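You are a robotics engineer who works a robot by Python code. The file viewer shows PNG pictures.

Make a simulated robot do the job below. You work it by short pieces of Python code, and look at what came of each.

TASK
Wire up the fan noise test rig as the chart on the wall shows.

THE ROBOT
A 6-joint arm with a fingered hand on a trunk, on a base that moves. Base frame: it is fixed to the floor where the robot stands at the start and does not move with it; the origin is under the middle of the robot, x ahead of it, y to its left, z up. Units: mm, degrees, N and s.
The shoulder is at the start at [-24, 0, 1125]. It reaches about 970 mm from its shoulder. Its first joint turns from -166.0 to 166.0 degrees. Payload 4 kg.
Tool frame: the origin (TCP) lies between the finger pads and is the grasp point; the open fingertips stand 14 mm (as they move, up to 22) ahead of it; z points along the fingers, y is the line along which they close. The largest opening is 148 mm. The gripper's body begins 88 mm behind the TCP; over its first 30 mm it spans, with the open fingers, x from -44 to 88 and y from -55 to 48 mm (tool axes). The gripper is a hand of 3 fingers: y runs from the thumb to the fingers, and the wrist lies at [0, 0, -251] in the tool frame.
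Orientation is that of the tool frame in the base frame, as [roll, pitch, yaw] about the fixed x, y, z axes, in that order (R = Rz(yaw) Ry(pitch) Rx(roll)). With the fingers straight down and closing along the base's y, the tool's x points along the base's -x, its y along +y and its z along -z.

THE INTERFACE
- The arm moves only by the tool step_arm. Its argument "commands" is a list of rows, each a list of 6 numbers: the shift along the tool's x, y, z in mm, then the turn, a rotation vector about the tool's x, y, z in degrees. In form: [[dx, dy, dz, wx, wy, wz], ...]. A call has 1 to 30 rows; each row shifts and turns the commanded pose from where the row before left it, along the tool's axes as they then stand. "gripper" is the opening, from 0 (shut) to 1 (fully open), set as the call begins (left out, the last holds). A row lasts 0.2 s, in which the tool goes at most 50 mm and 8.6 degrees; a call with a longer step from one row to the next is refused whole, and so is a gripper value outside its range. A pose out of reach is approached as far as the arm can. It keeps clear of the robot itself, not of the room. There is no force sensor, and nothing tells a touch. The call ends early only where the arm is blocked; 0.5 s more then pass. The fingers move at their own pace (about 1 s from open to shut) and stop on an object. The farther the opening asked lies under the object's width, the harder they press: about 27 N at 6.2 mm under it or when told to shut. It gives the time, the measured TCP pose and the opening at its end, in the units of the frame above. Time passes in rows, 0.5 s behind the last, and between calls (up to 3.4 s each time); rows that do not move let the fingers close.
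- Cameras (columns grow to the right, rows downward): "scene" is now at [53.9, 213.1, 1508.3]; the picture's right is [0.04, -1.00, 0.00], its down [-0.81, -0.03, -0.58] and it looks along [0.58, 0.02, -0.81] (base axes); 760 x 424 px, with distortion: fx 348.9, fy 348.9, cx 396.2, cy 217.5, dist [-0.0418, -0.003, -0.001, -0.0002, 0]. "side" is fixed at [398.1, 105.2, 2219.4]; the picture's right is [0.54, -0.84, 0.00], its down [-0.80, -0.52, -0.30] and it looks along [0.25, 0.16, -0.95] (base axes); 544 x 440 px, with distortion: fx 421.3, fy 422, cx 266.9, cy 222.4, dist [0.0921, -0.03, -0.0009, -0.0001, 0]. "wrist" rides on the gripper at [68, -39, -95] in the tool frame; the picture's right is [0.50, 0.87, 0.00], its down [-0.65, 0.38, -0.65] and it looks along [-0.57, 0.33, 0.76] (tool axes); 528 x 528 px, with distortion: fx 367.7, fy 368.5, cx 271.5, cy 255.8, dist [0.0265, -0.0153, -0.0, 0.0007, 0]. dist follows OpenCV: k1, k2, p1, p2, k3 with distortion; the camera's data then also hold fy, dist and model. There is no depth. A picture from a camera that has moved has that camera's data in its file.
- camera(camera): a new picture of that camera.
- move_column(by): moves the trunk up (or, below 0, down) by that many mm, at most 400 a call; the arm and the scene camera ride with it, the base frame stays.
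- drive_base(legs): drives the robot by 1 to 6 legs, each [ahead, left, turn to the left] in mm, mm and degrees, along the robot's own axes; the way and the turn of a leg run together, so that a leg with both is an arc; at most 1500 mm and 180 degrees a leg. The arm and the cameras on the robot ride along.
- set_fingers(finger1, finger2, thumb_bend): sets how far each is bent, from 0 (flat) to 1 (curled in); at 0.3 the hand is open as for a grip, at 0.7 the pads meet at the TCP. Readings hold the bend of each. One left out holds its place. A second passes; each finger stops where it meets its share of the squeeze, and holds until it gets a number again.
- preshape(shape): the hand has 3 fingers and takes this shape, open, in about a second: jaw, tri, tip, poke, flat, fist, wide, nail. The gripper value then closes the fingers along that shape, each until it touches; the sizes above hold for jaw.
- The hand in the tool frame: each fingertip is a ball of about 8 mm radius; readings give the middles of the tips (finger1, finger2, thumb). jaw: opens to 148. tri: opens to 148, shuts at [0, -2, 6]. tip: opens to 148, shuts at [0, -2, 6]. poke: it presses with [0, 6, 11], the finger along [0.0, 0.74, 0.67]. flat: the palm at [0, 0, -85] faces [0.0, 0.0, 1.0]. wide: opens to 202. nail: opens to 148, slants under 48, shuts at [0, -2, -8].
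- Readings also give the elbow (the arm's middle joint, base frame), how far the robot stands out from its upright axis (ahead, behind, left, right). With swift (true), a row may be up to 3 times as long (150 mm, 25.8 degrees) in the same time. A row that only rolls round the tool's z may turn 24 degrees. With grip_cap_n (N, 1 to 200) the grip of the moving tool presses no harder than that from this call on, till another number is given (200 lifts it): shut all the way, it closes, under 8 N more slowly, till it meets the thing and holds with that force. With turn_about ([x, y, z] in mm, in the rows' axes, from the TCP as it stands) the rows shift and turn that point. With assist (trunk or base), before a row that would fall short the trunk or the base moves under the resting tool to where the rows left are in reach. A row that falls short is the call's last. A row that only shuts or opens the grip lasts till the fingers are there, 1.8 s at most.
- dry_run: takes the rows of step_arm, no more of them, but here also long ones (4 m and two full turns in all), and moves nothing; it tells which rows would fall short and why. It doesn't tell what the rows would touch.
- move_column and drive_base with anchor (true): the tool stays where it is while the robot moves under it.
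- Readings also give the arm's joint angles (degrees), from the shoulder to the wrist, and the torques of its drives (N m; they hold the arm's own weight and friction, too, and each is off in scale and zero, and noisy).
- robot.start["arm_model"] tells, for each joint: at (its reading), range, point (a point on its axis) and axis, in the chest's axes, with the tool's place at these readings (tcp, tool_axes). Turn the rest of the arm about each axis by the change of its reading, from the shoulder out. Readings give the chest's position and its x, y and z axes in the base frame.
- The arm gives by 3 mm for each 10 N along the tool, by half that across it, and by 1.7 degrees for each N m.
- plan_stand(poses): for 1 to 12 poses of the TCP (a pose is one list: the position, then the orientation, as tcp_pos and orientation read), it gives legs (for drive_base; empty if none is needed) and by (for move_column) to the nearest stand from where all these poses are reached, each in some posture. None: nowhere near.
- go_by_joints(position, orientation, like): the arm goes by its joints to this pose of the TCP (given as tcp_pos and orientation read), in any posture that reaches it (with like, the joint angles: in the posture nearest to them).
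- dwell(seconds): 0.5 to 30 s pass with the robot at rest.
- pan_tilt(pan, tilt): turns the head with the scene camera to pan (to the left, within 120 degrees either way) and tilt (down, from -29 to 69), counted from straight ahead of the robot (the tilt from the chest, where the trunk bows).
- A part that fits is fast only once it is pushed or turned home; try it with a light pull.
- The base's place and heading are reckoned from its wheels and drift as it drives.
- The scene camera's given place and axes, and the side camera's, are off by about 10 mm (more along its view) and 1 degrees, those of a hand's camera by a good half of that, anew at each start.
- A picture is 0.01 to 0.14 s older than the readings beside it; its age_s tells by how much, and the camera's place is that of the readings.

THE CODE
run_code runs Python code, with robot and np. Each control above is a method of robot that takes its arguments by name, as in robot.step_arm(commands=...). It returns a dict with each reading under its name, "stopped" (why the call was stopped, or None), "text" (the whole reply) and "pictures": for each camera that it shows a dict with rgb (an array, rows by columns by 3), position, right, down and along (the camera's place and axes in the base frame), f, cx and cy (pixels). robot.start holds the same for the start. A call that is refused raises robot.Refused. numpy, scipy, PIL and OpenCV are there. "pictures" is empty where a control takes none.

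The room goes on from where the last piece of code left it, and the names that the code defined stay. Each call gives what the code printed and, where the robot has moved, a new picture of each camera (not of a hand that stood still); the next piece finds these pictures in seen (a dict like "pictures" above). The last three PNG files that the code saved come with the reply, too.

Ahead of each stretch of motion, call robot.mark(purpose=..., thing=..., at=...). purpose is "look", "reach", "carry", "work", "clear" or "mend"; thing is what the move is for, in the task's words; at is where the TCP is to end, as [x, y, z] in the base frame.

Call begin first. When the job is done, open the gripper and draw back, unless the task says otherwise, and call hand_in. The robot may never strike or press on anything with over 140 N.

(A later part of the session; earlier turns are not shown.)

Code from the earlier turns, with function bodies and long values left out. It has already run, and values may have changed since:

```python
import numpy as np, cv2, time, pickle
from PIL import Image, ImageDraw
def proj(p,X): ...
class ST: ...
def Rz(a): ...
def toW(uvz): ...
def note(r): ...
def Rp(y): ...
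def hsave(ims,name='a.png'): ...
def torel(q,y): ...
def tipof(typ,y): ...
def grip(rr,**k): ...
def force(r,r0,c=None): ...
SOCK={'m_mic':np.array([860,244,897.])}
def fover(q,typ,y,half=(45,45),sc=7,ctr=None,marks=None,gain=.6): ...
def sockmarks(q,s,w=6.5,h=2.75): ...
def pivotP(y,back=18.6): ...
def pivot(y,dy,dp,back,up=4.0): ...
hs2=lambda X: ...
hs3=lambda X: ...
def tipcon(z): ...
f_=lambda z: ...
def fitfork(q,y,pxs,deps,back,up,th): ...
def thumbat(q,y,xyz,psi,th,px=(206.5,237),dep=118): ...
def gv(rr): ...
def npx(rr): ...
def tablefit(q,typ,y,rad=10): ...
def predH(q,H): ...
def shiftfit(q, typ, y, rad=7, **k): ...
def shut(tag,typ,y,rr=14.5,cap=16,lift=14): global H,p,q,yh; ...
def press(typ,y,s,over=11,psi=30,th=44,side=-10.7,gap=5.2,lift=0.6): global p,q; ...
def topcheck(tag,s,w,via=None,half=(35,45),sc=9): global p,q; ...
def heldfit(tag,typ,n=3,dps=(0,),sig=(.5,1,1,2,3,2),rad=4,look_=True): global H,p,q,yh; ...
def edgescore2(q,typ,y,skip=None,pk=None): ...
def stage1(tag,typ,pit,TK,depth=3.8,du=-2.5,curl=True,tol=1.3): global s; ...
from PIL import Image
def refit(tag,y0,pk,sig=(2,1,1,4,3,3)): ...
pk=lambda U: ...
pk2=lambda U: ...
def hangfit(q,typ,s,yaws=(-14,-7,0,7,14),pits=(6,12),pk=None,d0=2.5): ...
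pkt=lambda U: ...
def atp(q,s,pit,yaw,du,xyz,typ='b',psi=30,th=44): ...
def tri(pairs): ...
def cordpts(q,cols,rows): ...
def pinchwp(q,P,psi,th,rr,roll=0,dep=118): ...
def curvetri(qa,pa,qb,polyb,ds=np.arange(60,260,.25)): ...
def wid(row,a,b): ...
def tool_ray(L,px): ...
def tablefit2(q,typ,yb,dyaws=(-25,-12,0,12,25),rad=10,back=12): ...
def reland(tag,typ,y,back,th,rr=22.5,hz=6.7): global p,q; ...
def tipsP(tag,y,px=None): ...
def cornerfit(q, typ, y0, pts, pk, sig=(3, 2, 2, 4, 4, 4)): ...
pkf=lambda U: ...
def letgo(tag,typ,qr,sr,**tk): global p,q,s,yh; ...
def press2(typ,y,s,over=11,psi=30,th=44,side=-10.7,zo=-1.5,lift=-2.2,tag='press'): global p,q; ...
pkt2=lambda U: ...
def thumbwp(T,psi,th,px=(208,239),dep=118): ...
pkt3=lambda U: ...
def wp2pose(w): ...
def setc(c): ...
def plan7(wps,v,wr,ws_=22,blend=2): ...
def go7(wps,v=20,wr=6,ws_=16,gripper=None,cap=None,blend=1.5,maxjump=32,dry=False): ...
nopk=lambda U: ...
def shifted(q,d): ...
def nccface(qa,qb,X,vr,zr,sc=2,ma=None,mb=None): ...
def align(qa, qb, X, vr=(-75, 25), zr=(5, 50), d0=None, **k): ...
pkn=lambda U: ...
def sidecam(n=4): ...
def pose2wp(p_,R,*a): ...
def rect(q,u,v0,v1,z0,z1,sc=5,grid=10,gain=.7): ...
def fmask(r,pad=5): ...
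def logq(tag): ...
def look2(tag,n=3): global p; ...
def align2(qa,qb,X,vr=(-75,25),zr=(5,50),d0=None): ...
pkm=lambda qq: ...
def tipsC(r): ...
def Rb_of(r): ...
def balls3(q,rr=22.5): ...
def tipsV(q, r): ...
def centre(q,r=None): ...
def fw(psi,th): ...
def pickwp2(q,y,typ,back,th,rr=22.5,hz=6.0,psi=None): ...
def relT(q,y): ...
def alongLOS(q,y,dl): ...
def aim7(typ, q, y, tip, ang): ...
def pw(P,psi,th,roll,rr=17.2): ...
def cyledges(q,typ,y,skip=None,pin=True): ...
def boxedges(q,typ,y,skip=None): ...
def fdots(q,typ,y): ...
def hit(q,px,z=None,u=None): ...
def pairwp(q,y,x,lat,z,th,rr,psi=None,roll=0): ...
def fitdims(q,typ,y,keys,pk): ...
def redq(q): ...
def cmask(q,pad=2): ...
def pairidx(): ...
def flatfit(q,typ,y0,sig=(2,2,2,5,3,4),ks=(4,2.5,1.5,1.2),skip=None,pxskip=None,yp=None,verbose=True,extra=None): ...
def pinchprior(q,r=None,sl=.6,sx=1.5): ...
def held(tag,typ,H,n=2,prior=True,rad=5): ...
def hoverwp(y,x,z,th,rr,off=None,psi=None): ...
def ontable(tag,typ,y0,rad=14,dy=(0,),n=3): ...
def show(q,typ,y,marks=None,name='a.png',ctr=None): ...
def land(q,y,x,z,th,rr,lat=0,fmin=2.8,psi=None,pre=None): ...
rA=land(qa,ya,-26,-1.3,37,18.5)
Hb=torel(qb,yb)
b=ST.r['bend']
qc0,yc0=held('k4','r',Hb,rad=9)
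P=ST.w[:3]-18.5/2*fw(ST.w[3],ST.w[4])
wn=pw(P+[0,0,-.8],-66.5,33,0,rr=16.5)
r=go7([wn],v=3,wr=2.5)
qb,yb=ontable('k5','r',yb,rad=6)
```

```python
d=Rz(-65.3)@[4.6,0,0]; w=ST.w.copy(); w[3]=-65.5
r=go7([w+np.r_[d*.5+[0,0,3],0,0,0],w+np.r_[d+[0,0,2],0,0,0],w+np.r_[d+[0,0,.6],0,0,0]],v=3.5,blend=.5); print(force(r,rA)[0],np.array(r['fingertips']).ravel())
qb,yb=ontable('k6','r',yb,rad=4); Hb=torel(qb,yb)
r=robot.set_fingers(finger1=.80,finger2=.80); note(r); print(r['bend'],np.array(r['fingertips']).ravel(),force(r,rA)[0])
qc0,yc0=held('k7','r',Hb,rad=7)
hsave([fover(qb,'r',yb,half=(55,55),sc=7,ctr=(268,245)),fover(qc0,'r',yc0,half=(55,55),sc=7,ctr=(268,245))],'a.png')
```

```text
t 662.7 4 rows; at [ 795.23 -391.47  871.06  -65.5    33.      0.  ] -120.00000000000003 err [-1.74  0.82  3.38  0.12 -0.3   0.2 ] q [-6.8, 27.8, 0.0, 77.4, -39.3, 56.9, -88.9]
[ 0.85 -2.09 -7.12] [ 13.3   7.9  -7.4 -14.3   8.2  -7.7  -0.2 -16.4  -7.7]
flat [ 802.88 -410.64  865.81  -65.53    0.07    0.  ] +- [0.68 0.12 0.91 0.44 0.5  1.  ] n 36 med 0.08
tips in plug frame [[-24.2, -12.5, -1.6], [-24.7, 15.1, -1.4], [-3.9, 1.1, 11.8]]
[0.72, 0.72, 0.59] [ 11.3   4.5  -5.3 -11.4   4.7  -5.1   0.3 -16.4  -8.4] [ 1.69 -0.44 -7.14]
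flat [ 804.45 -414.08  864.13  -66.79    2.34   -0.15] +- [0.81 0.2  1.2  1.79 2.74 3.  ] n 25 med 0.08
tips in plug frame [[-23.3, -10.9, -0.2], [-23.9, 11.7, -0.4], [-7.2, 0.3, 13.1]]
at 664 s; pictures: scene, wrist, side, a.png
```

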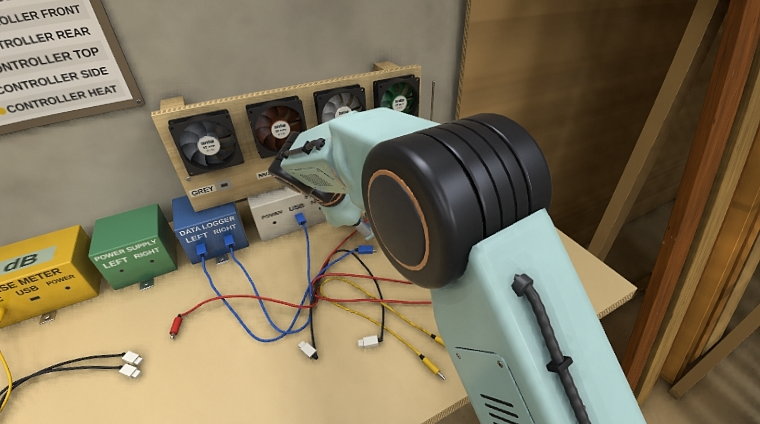

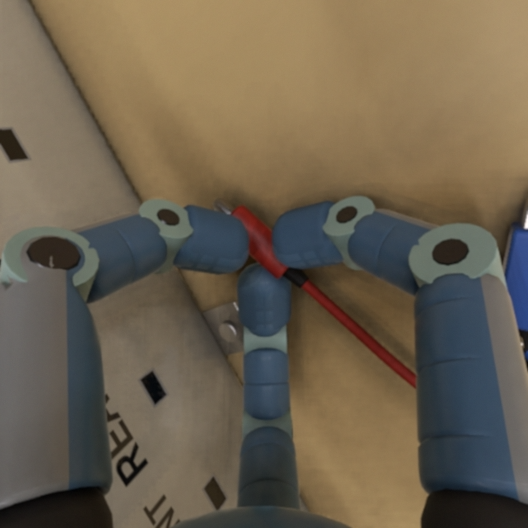

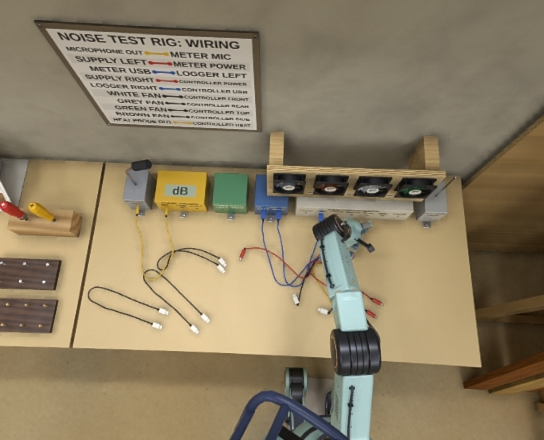

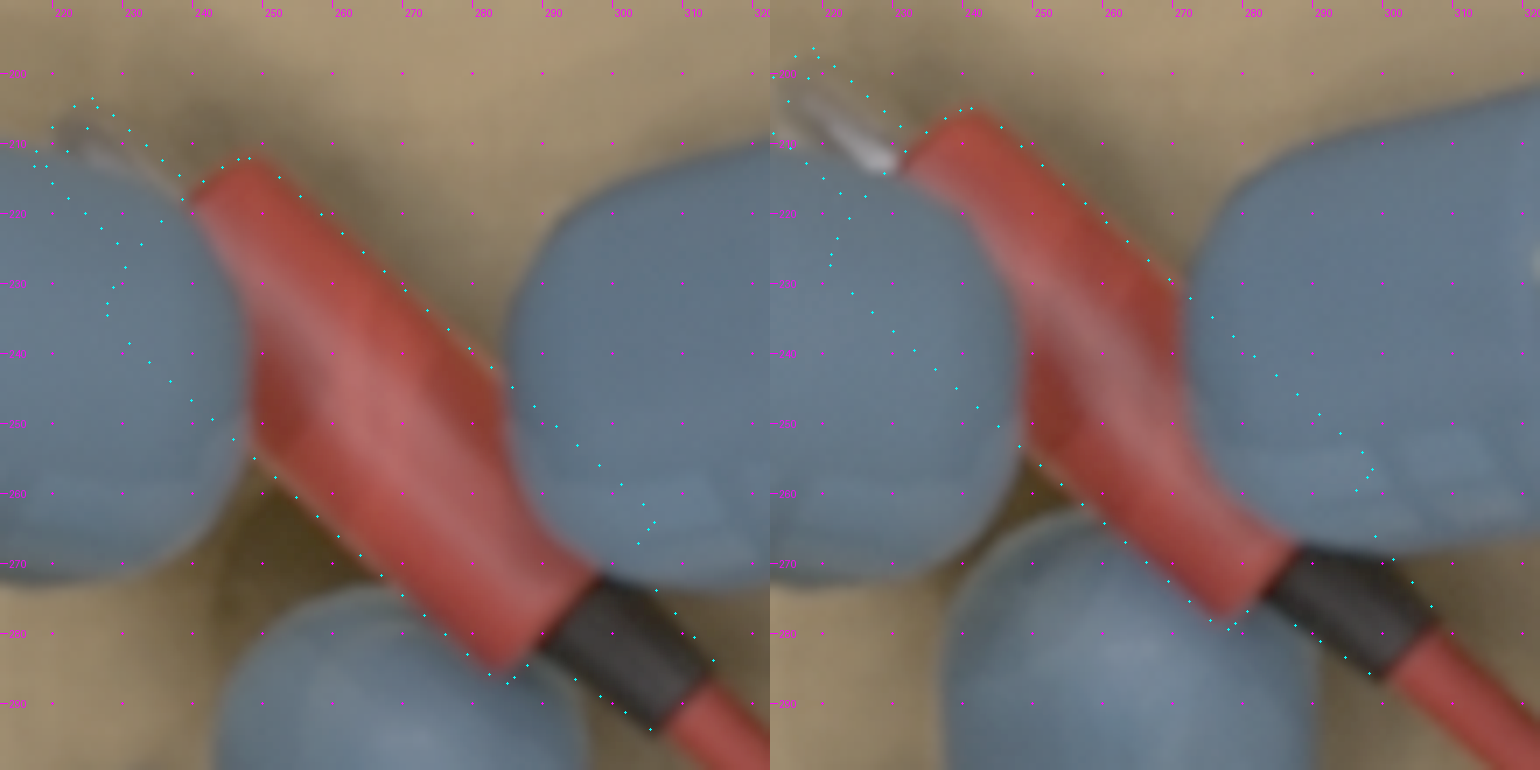

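```python
robot.mark(purpose='carry',thing='red plug to CONTROLLER POWER',at=list(toW(SOCK['c_pow']+[-30,0,10])))
r=go7([ST.w+[-3,2,22,0,0,0]],v=7)
qc,yh=held('k8','r',torel(qc0,yc0),n=3); print(ST.r['bend'],np.array(ST.r['fingertips']).ravel())
show(qc,'r',yh,ctr=(268,245))
```

```text
t 665.4 5 rows; at [ 792.23 -389.47  893.06  -65.5    33.      0.  ] -120.00000000000003 err [-0.14 -0.19 -0.24 -0.08 -0.1   0.1 ] q [-7.1, 26.3, 0.0, 76.9, -38.7, 58.6, -90.0]
flat [ 801.01 -415.37  883.75  -72.22    6.49   -0.1 ] +- [0.86 0.19 1.29 1.81 2.68 3.  ] n 25 med 0.25
tips in plug frame [[-22.5, -11.2, -1.6], [-24.2, 11.4, -0.5], [-7.2, 2.1, 13.9]]
[0.71, 0.71, 0.59] [ 12.    5.4  -2.1 -10.6   4.3  -2.4   0.3 -16.4  -8.4]
at 666 s; pictures: scene, wrist, side, a.png
```

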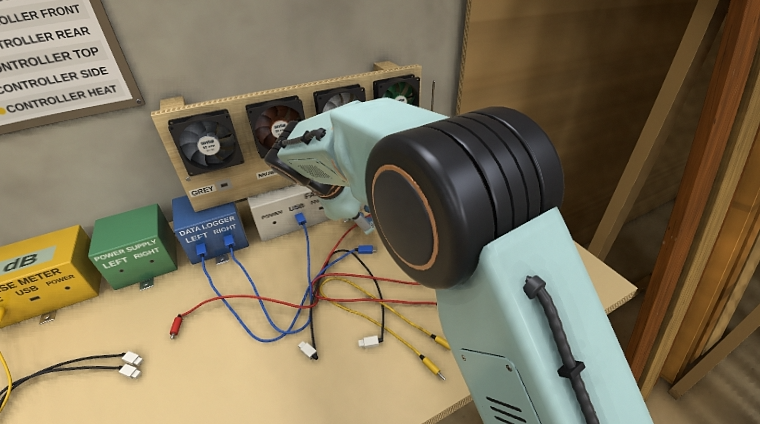

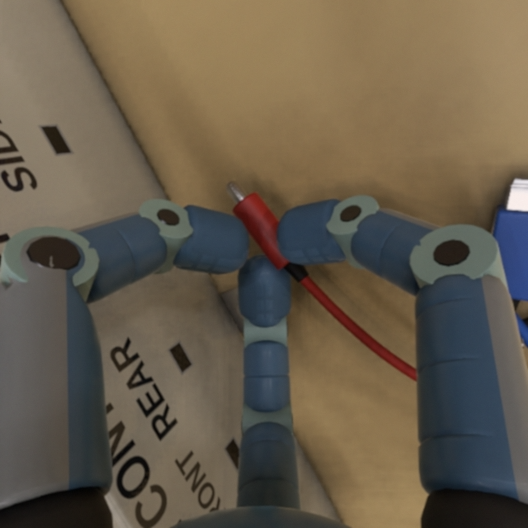

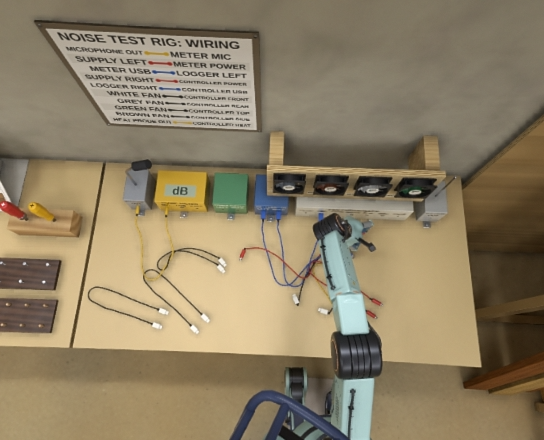

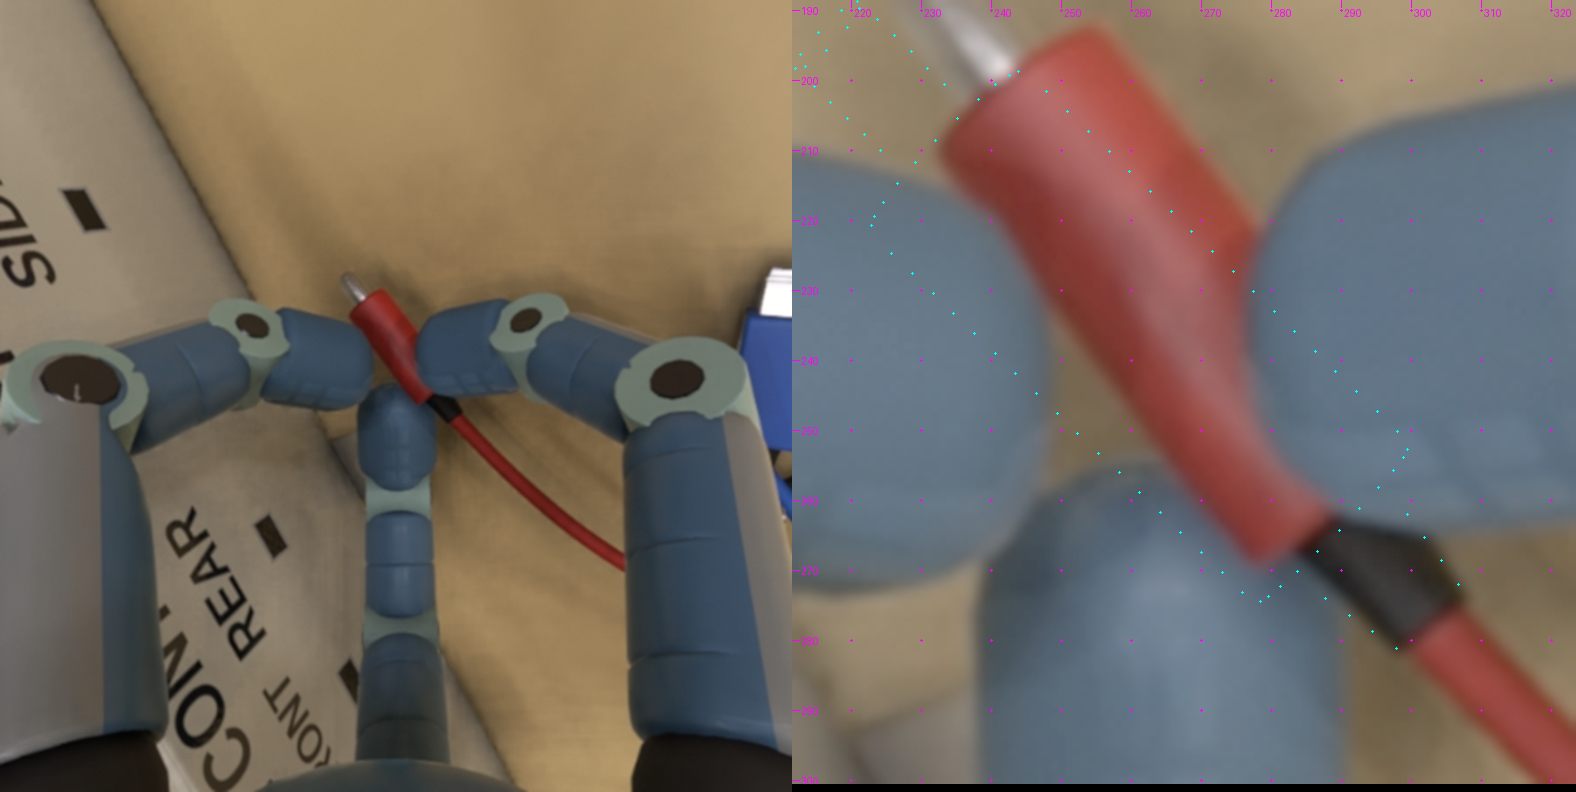

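```python
def heldfit(q,typ,y0,dps=(-20,-10,0,10),rad=7,r=None,back=24,verbose=True):
    qq=redq(q) if typ=='r' else q; pk=cmask(q) if typ!='b' else pkm(q); best=None; ex=pinchprior(q,r)
    for dp in dps:
        y=shiftfit(qq,typ,pivot(y0,0,dp,back,0),rad=rad,sig=(4,4,4,8,10,3),ks=(3,2,1.5,1.2),pxskip=pk,extra=ex,verbose=False); sc=edgescore2(qq,typ,y,None,pk)
        if best is None or sc>best[0]: best=(sc,y)
    y=flatfit(qq,typ,best[1],sig=(4,4,4,8,10,3),ks=(1.5,1.2),pxskip=pk,extra=ex,verbose=verbose)
    if verbose: print('score %.1f'%best[0],np.round((tipsV(q,ST.r if r is None else r)-y[:3])@Rp(y),1).tolist(),'th_eff %.1f'%(ST.w[4]-y[4]))
    return y
yh=heldfit(qc,'r',predH(qc,torel(qc0,yc0)))
r=robot.dwell(seconds=1.5); note(r); qc2=look2('k9',3); yh2=heldfit(qc2,'r',predH(qc2,torel(qc,yh)),dps=(-5,0)); print(np.array(ST.r['fingertips']).ravel())
hsave([fover(qc,'r',yh,half=(55,55),sc=7,ctr=(268,232)),fover(qc2,'r',yh2,half=(55,55),sc=7,ctr=(268,232))],'a.png')
```

```text
flat [ 800.74 -416.15  875.56  -73.02   -7.15   -0.09] +- [0.64 0.18 0.95 1.56 2.27 3.  ] n 36 med 0.08
score 37.5 [[-23.0, -11.0, 1.2], [-25.3, 11.5, 1.8], [-12.0, 2.5, 19.9]] th_eff 40.2
flat [ 800.61 -416.3   875.66  -73.64   -6.41   -0.1 ] +- [0.64 0.18 0.96 1.55 2.28 3.  ] n 34 med 0.06
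score 37.0 [[-22.9, -11.0, 1.3], [-25.4, 11.5, 1.9], [-11.8, 2.6, 19.8]] th_eff 39.4
[ 12.    5.4  -2.1 -10.6   4.3  -2.4   0.3 -16.4  -8.4]
at 667 s; pictures: scene, wrist, side, a.png
```

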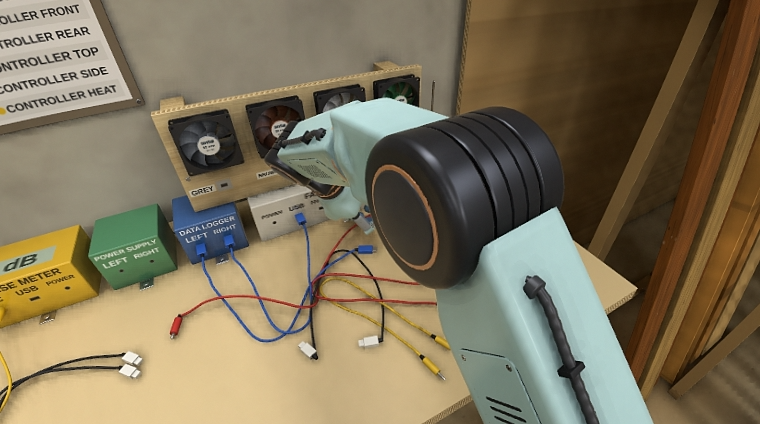

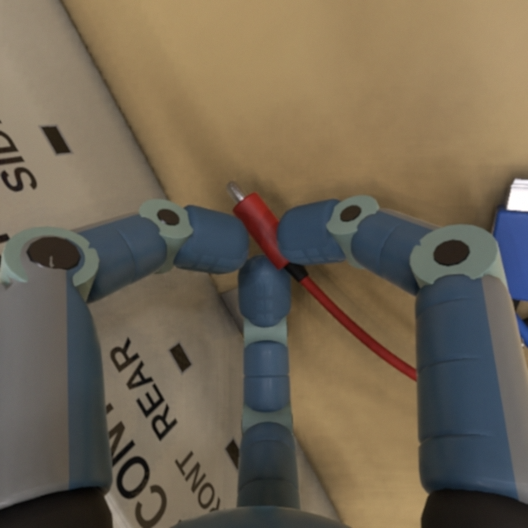

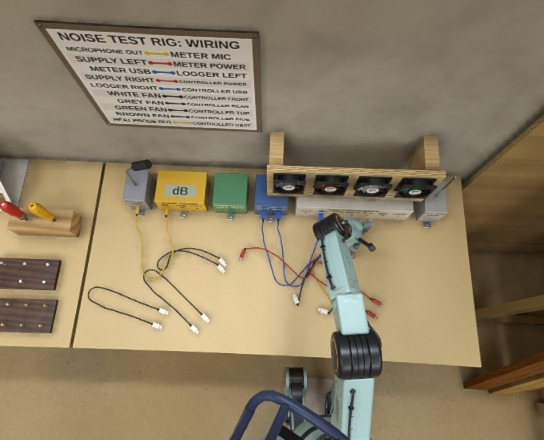

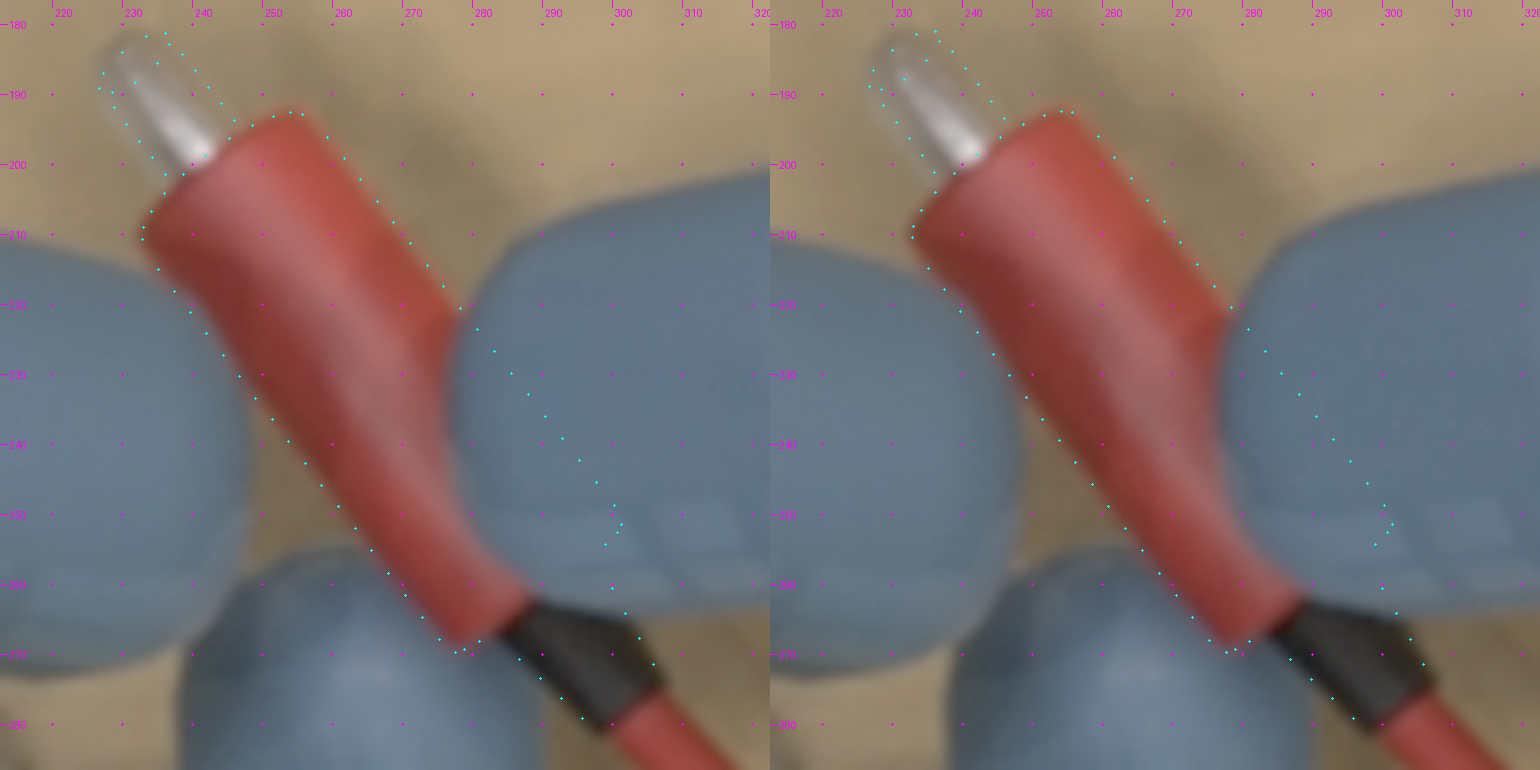

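```python
yh=flatfit(redq(qc2),'r',yh2,sig=(4,4,4,8,10,3),ks=(1.5,1.2),pxskip=cmask(qc2),extra=pinchprior(qc2,sx=.8)); relT(qc2,yh); H=torel(qc2,yh)
sP=np.array([854.8,-219.6,897.2]); wa=aim7('r',qc2,yh,sP+[-10,0,0],(-.6,5,0)); print(wa)
path=[[792,-355,917,-52,36,0],[798,-285,934,-18,42,0],[800,-228,925,wa[3]-2,wa[4],wa[5]],wa+[-5,0,3,0,0,0],wa]
go7(path+[wa+[10,0,2,0,8,0]],v=[14,20,18,12,6,5],dry=True)
```

```text
flat [ 800.8  -416.24  875.41  -72.93   -7.34   -0.1 ] +- [0.65 0.18 0.98 1.6  2.33 3.  ] n 34 med 0.07
tips in plug frame [[-23.0, -10.9, 1.1], [-25.3, 11.6, 1.8], [-12.1, 2.5, 19.9]]
[ 808.65 -213.61  908.96    6.7    45.08   -1.49]
dry 19 0.0 47.0 [[-8, 26, 78, -40, 58, -91], [-10, 22, 82, -43, 54, -94], [-12, 19, 87, -46, 47, -98], [-12, 16, 92, -49, 39, -104], [-13, 13, 96, -50, 31, -110], [-13, 12, 99, -50, 22, -118], [-13, 12, 102, -45, 14, -131], [-13, 13, 102, -42, 10, -138], [-13, 15, 102, -61, 7, -119], [-13, 15, 105, -129, 8, -51]] [ -13.   15.    0.  105. -129.    8.  -51.]
at 667 s; pictures: none, as the robot has not moved
```

```python
wa=aim7('r',qc2,yh,sP+[-9,0,0],(-3.3,6,0)); wa[5]=0; print(wa)
path=[[792,-355,917,-52,36,0],[798,-285,934,-20,42,0],[800,-228,925,wa[3]-3,wa[4],0],wa+[-5,0,3,0,0,0],wa]
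robot.mark(purpose='carry',thing='red plug to CONTROLLER POWER',at=list(toW(wa[:3])))
r=go7(path,v=[14,20,18,12,6])
q0=look2('k10',3); r0=ST.r; print(np.array(ST.r['fingertips']).ravel())
yh=heldfit(q0,'r',predH(q0,H),dps=(-5,0,5),rad=5); print(tipof('r',yh)-sP)
hsave([Image.fromarray(q0['rgb']).resize((1056,1056),Image.BICUBIC),fover(q0,'r',yh,half=(60,60),sc=7,ctr=(250,215),marks=sockmarks(q0,sP,3,3))],'a.png')
rect(q0,sP[0],-300,-190,855,950,sc=8).save('b.png')
```

```text
[ 809.66 -212.04  908.37    3.97   46.08    0.  ]
t 670.7 16 rows; at [ 809.66 -212.04  908.37    3.97   46.08    0.  ] -120.00000000000003 err [-0.45 -0.63  0.25 -0.05  0.22  0.2 ] q [-13.8, 14.7, 0.0, 101.4, -55.3, 9.6, -121.4]
[ 11.9   6.2  -3.3 -10.6   4.3  -2.4   0.3 -16.4  -8.4]
flat [ 841.52 -216.36  899.26   -4.66   10.06    1.71] +- [0.38 0.6  0.83 1.38 1.86 3.  ] n 36 med 0.05
score 38.9 [[-24.5, -10.8, 1.5], [-25.8, 11.7, 1.9], [-11.1, 2.9, 19.0]] th_eff 36.0
[-5.13  2.57  3.51]
at 671 s; pictures: scene, wrist, side, a.png, b.png
```

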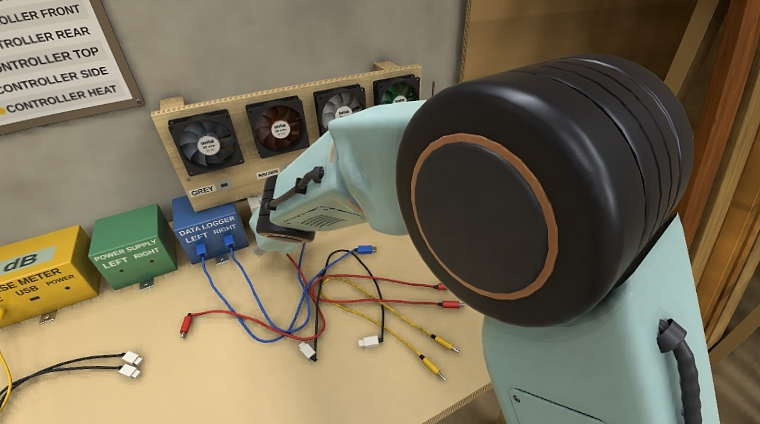

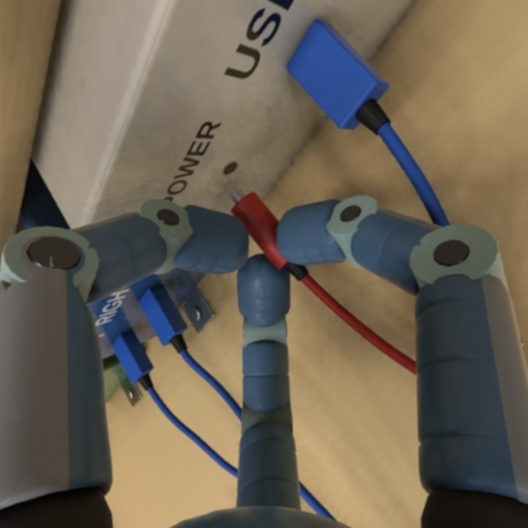

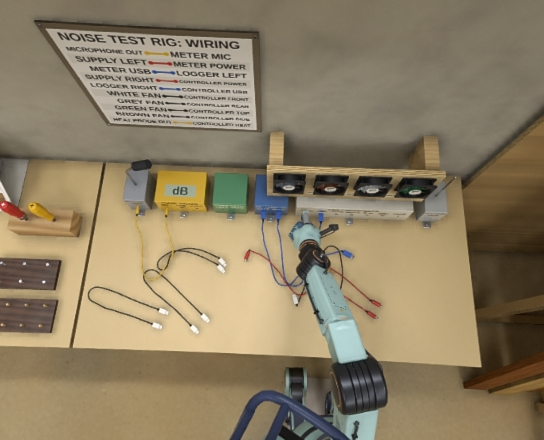

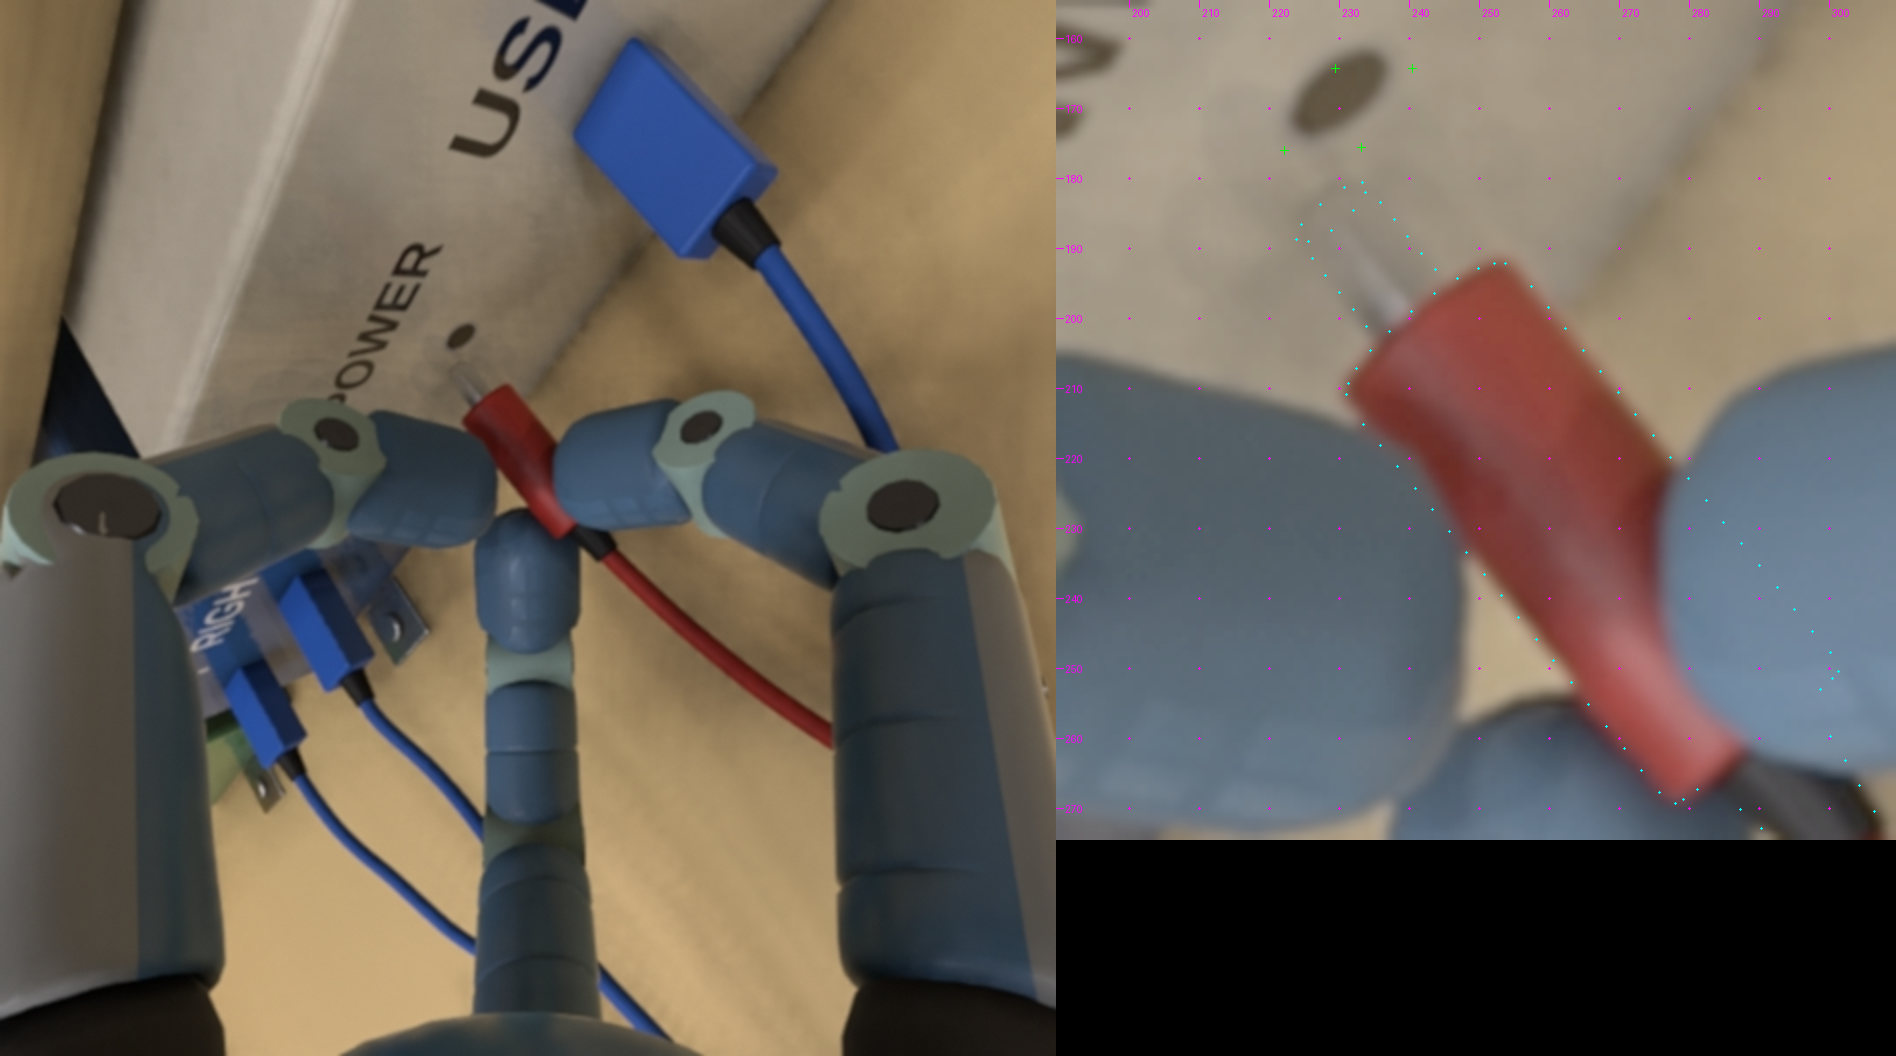

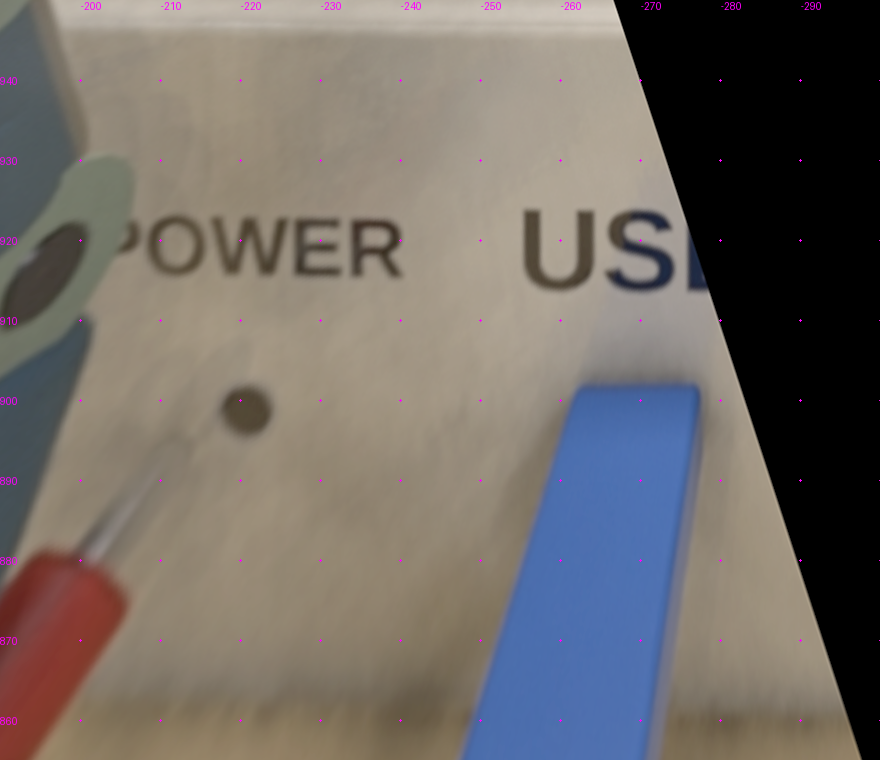

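```python
q0=look2('k10b',12)
def enh(q,u,v0,v1,z0,z1,sc=14,s1=1.0,s2=9,g=5):
    V,Z=np.meshgrid(np.arange(v1,v0,-1/sc),np.arange(z1,z0,-1/sc)); uv=proj(q,np.c_[np.full(V.size,u),V.ravel(),Z.ravel()]).reshape(*V.shape,2).astype(np.float32)
    f=q['rgb'].astype(np.float32); b=cv2.medianBlur(q['rgb'],2*int(s2)+1).astype(np.float32); e=np.clip(128+g*(cv2.GaussianBlur(f,(0,0),s1*.6)-b),0,255).astype(np.uint8)
    im=Image.fromarray(cv2.remap(e,uv[...,0],uv[...,1],cv2.INTER_CUBIC)); d=ImageDraw.Draw(im)
    for v in range(int(np.ceil(v0/5)*5),int(v1),5):
        d.text(((v1-v)*sc+1,0),str(v),fill=(255,0,255))
        for z in range(int(np.ceil(z0/5)*5),int(z1),5): X,Y=(v1-v)*sc,(z1-z)*sc; d.ellipse([X-1,Y-1,X+1,Y+1],fill=(255,0,255))
    for z in range(int(np.ceil(z0/5)*5),int(z1),5): d.text((0,(z1-z)*sc-5),str(z),fill=(255,0,255))
    return im
enh(q0,sP[0],-245,-190,872,925,sc=16,s2=14,g=7).save('a.png'); print(q0['position'])
```

```text
[ 780.81 -292.29 1001.71]
at 671 s; pictures: a.png
```

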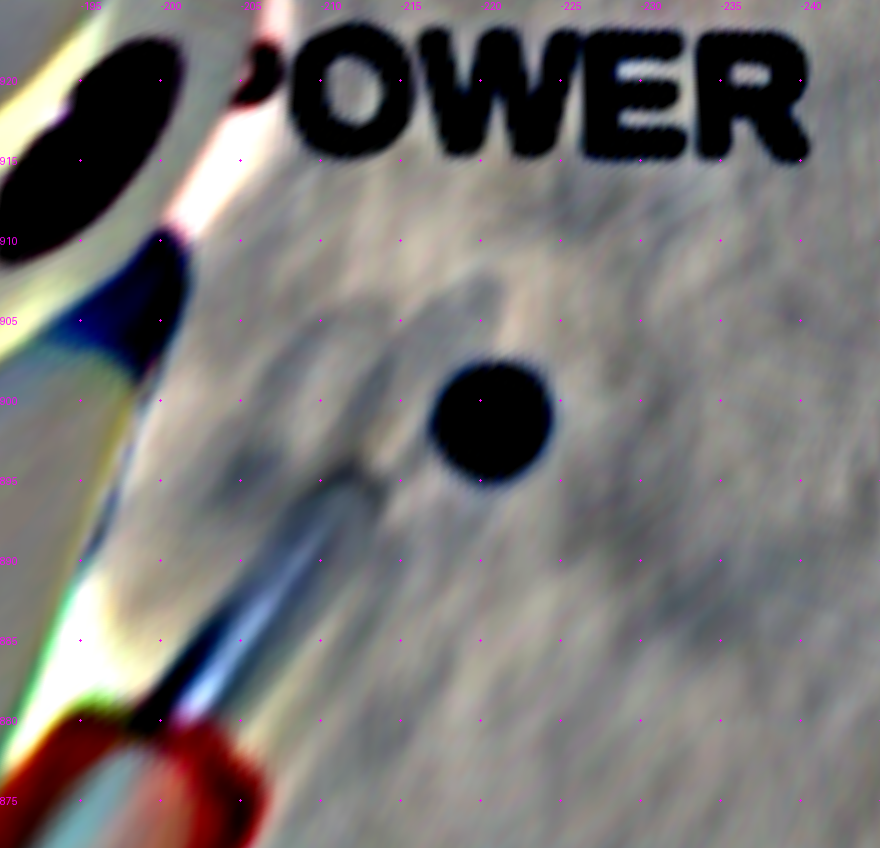

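```python
yu=shiftfit(q0,'b',np.r_[855.5,-268.5,896.5,-.6,0,0],rad=6,sig=(5,5,5,2,2,2),pxskip=pkm(q0))
def hole(q,px,rad=10):
    g=q['rgb'].astype(np.float32).mean(2); x,y=int(round(px[0])),int(round(px[1])); W=g[y-rad:y+rad+1,x-rad:x+rad+1]; bg=np.median(W); lo=W.min()
    m=(W<(bg+lo)/2).astype(np.uint8); n,lab=cv2.connectedComponents(m); k=lab[np.unravel_index(W.argmin(),W.shape)]; mm=cv2.dilate((lab==k).astype(np.uint8),np.ones((3,3)))>0
    w=np.clip((bg-W)/(bg-lo),0,1)*mm; yy,xx=np.mgrid[-rad:rad+1,-rad:rad+1]; return np.array([x+(w*xx).sum()/w.sum(),y+(w*yy).sum()/w.sum()])
hp=hole(q0,(230,168)); print(hp,[hit(q0,hp,u=u_) for u_ in (855,856.5,858)], tipof('r',yh))
```

```text
flat [ 855.82 -269.64  896.65   -0.53   -0.55   -2.26] +- [0.18 0.06 0.29 0.21 0.49 0.75] n 76 med 0.05
[229.92 167.94] [array([ 855.  , -220.55,  898.42]), array([ 856.5 , -219.1 ,  896.33]), array([ 858.  , -217.65,  894.24])] [ 849.67 -217.03  900.71]
at 671 s; pictures: none, as the robot has not moved
```

```python
sP=np.array([856.3,-219.3,896.6]); qP=q0; tp=tipof('r',yh); H=torel(q0,yh)
w1=ST.w+np.r_[sP+[-3.5,0,-.3]-tp,0,0,0]; w2=w1+[6.5,0,.5,0,0,0]
robot.mark(purpose='work',thing='red plug into CONTROLLER POWER',at=list(toW(w2[:3]+[6,0,3])))
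r=go7([w1,w2],v=[3.5,2.5],blend=.6); print(force(r,r0)[0])
q1=look2('k11',3); q=shifted(q1,align2(qP,q1,sP,vr=(-60,25),zr=(-25,45),d0=np.zeros(3)))
yh=heldfit(q,'r',predH(q,H),dps=(-5,0,5),rad=5); print(tipof('r',yh)-sP)
show(q,'r',yh,marks=sockmarks(q,sP,3,3),ctr=(255,215))
```

```text
t 672.2 6 rows; at [ 819.29 -214.32  904.46    3.97   46.08    0.  ] -120.00000000000003 err [-1.17 -0.39 -0.73 -0.15  0.12  0.2 ] q [-13.4, 16.0, 0.0, 99.8, -53.0, 9.4, -123.9]
[ 0.54 -0.23  1.66]
align [ 0.15 -0.78  0.87] ncc 0.923
flat [ 848.15 -219.24  895.91   -7.2    12.55    1.68] +- [0.29 0.36 0.51 1.41 1.8  3.  ] n 37 med 0.06
score 38.9 [[-23.1, -10.7, 1.4], [-25.2, 11.8, 2.1], [-9.4, 3.4, 18.3]] th_eff 33.5
[-0.11 -0.96  1.11]
at 672 s; pictures: scene, wrist, side, a.png
```

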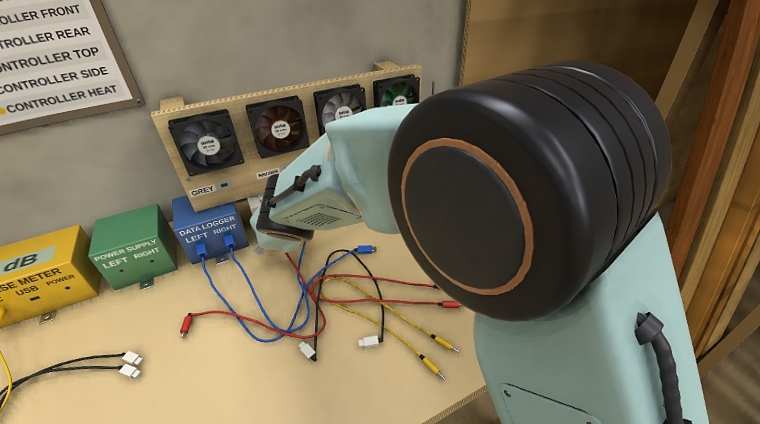

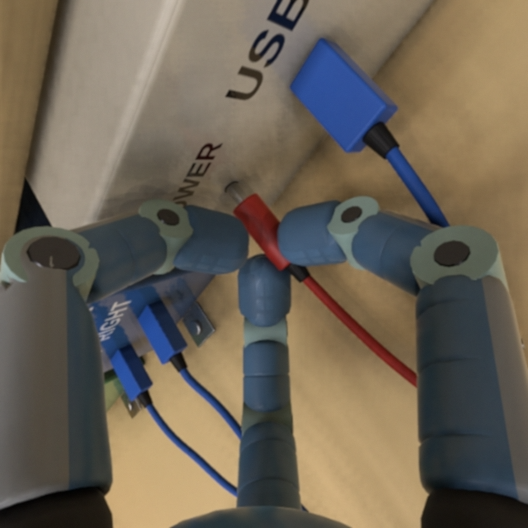

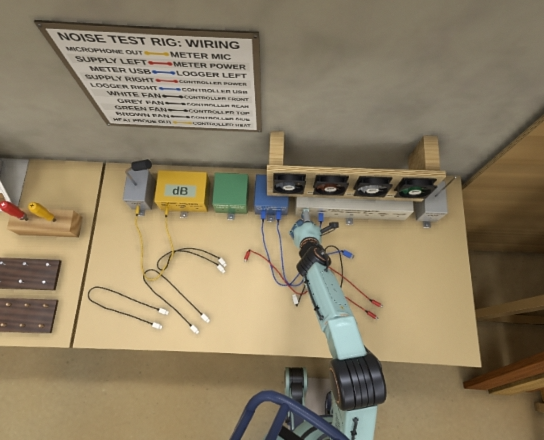

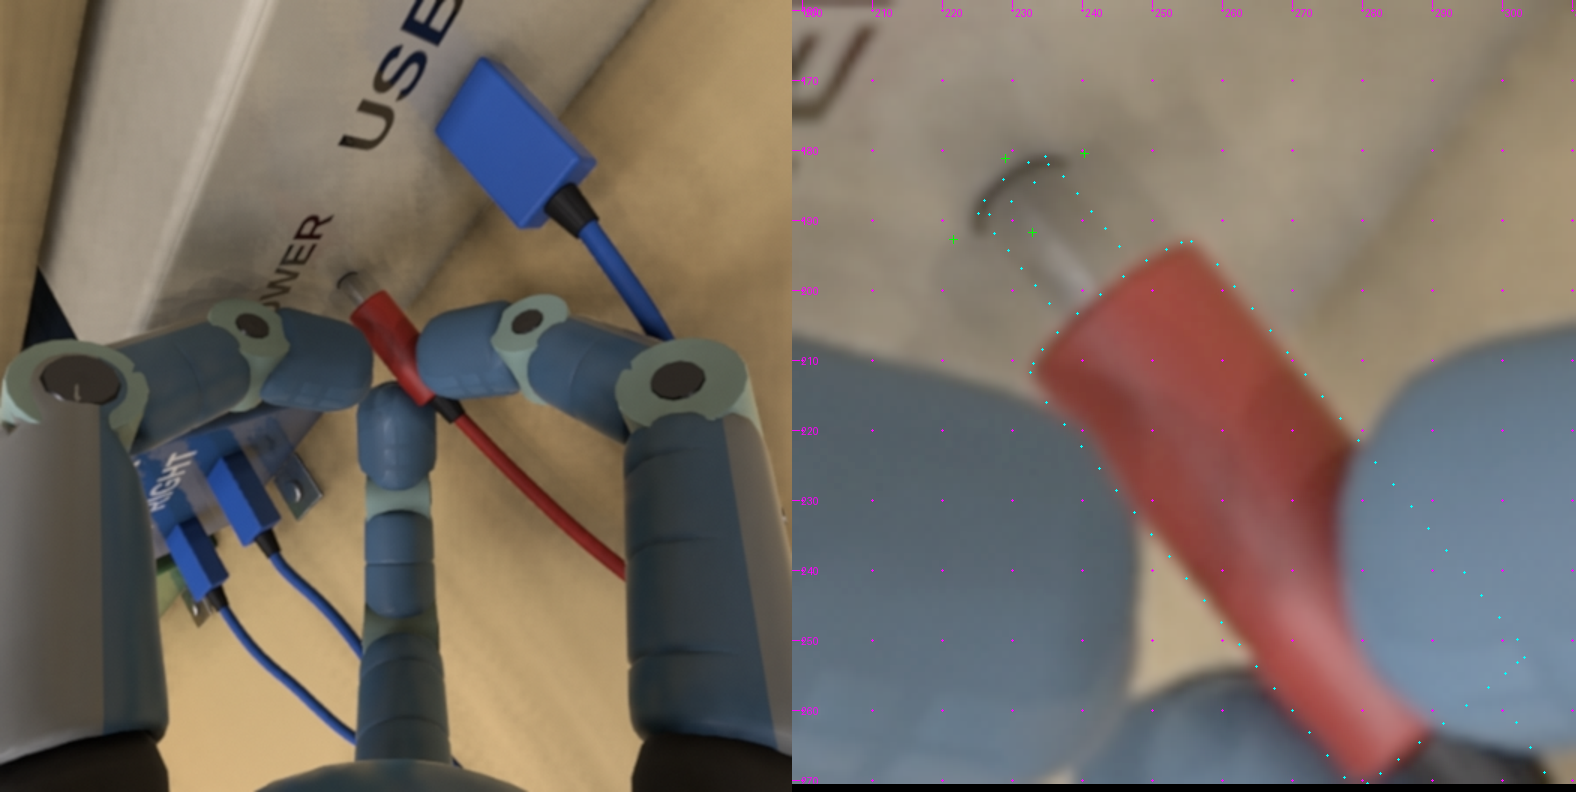

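```python
H=torel(q,yh)
r=go7([ST.w+[3.5,0,.8,0,0,0]],v=2.5); print(force(r,r0)[0])
def inmouth(tag,typ,s,qref,H,d0,vr=(-60,25),zr=(-25,45),dps=(-6,0,6),n=3):
    q1=look2(tag,n); d=align2(qref,q1,s,vr=vr,zr=zr,d0=d0); q=shifted(q1,d)
    y=heldfit(q,typ,predH(q,H),dps=dps,rad=5); print('tip-socket',tipof(typ,y)-s,np.array(ST.r['fingertips']).ravel()); return q,y,d
q,yh,dA=inmouth('k12','r',sP,qP,H,np.array([.15,-.8,.9]))
show(q,'r',yh,marks=sockmarks(q,sP,3,3),ctr=(255,215))
```

```text
t 673.2 3 rows; at [ 822.79 -214.32  905.26    3.97   46.08    0.  ] -120.00000000000003 err [-1.13 -1.11 -0.63 -0.05  0.12  0.2 ] q [-13.3, 16.4, 0.0, 99.1, -50.9, 9.7, -126.0]
[1.   0.01 2.82]
align [-0.21 -1.14 -0.43] ncc 0.902
flat [ 849.1  -218.89  895.59   -7.32   13.3     1.74] +- [0.23 0.35 0.47 1.45 1.86 3.  ] n 40 med 0.06
score 39.4 [[-21.5, -10.1, 1.8], [-22.7, 11.5, 3.1], [-6.7, 3.1, 19.1]] th_eff 32.8
tip-socket [ 0.81 -0.62  0.9 ] [ 10.8   7.2  -3.2 -10.6   4.3  -2.4   0.3 -16.4  -8.4]
at 673 s; pictures: scene, wrist, side, a.png
```

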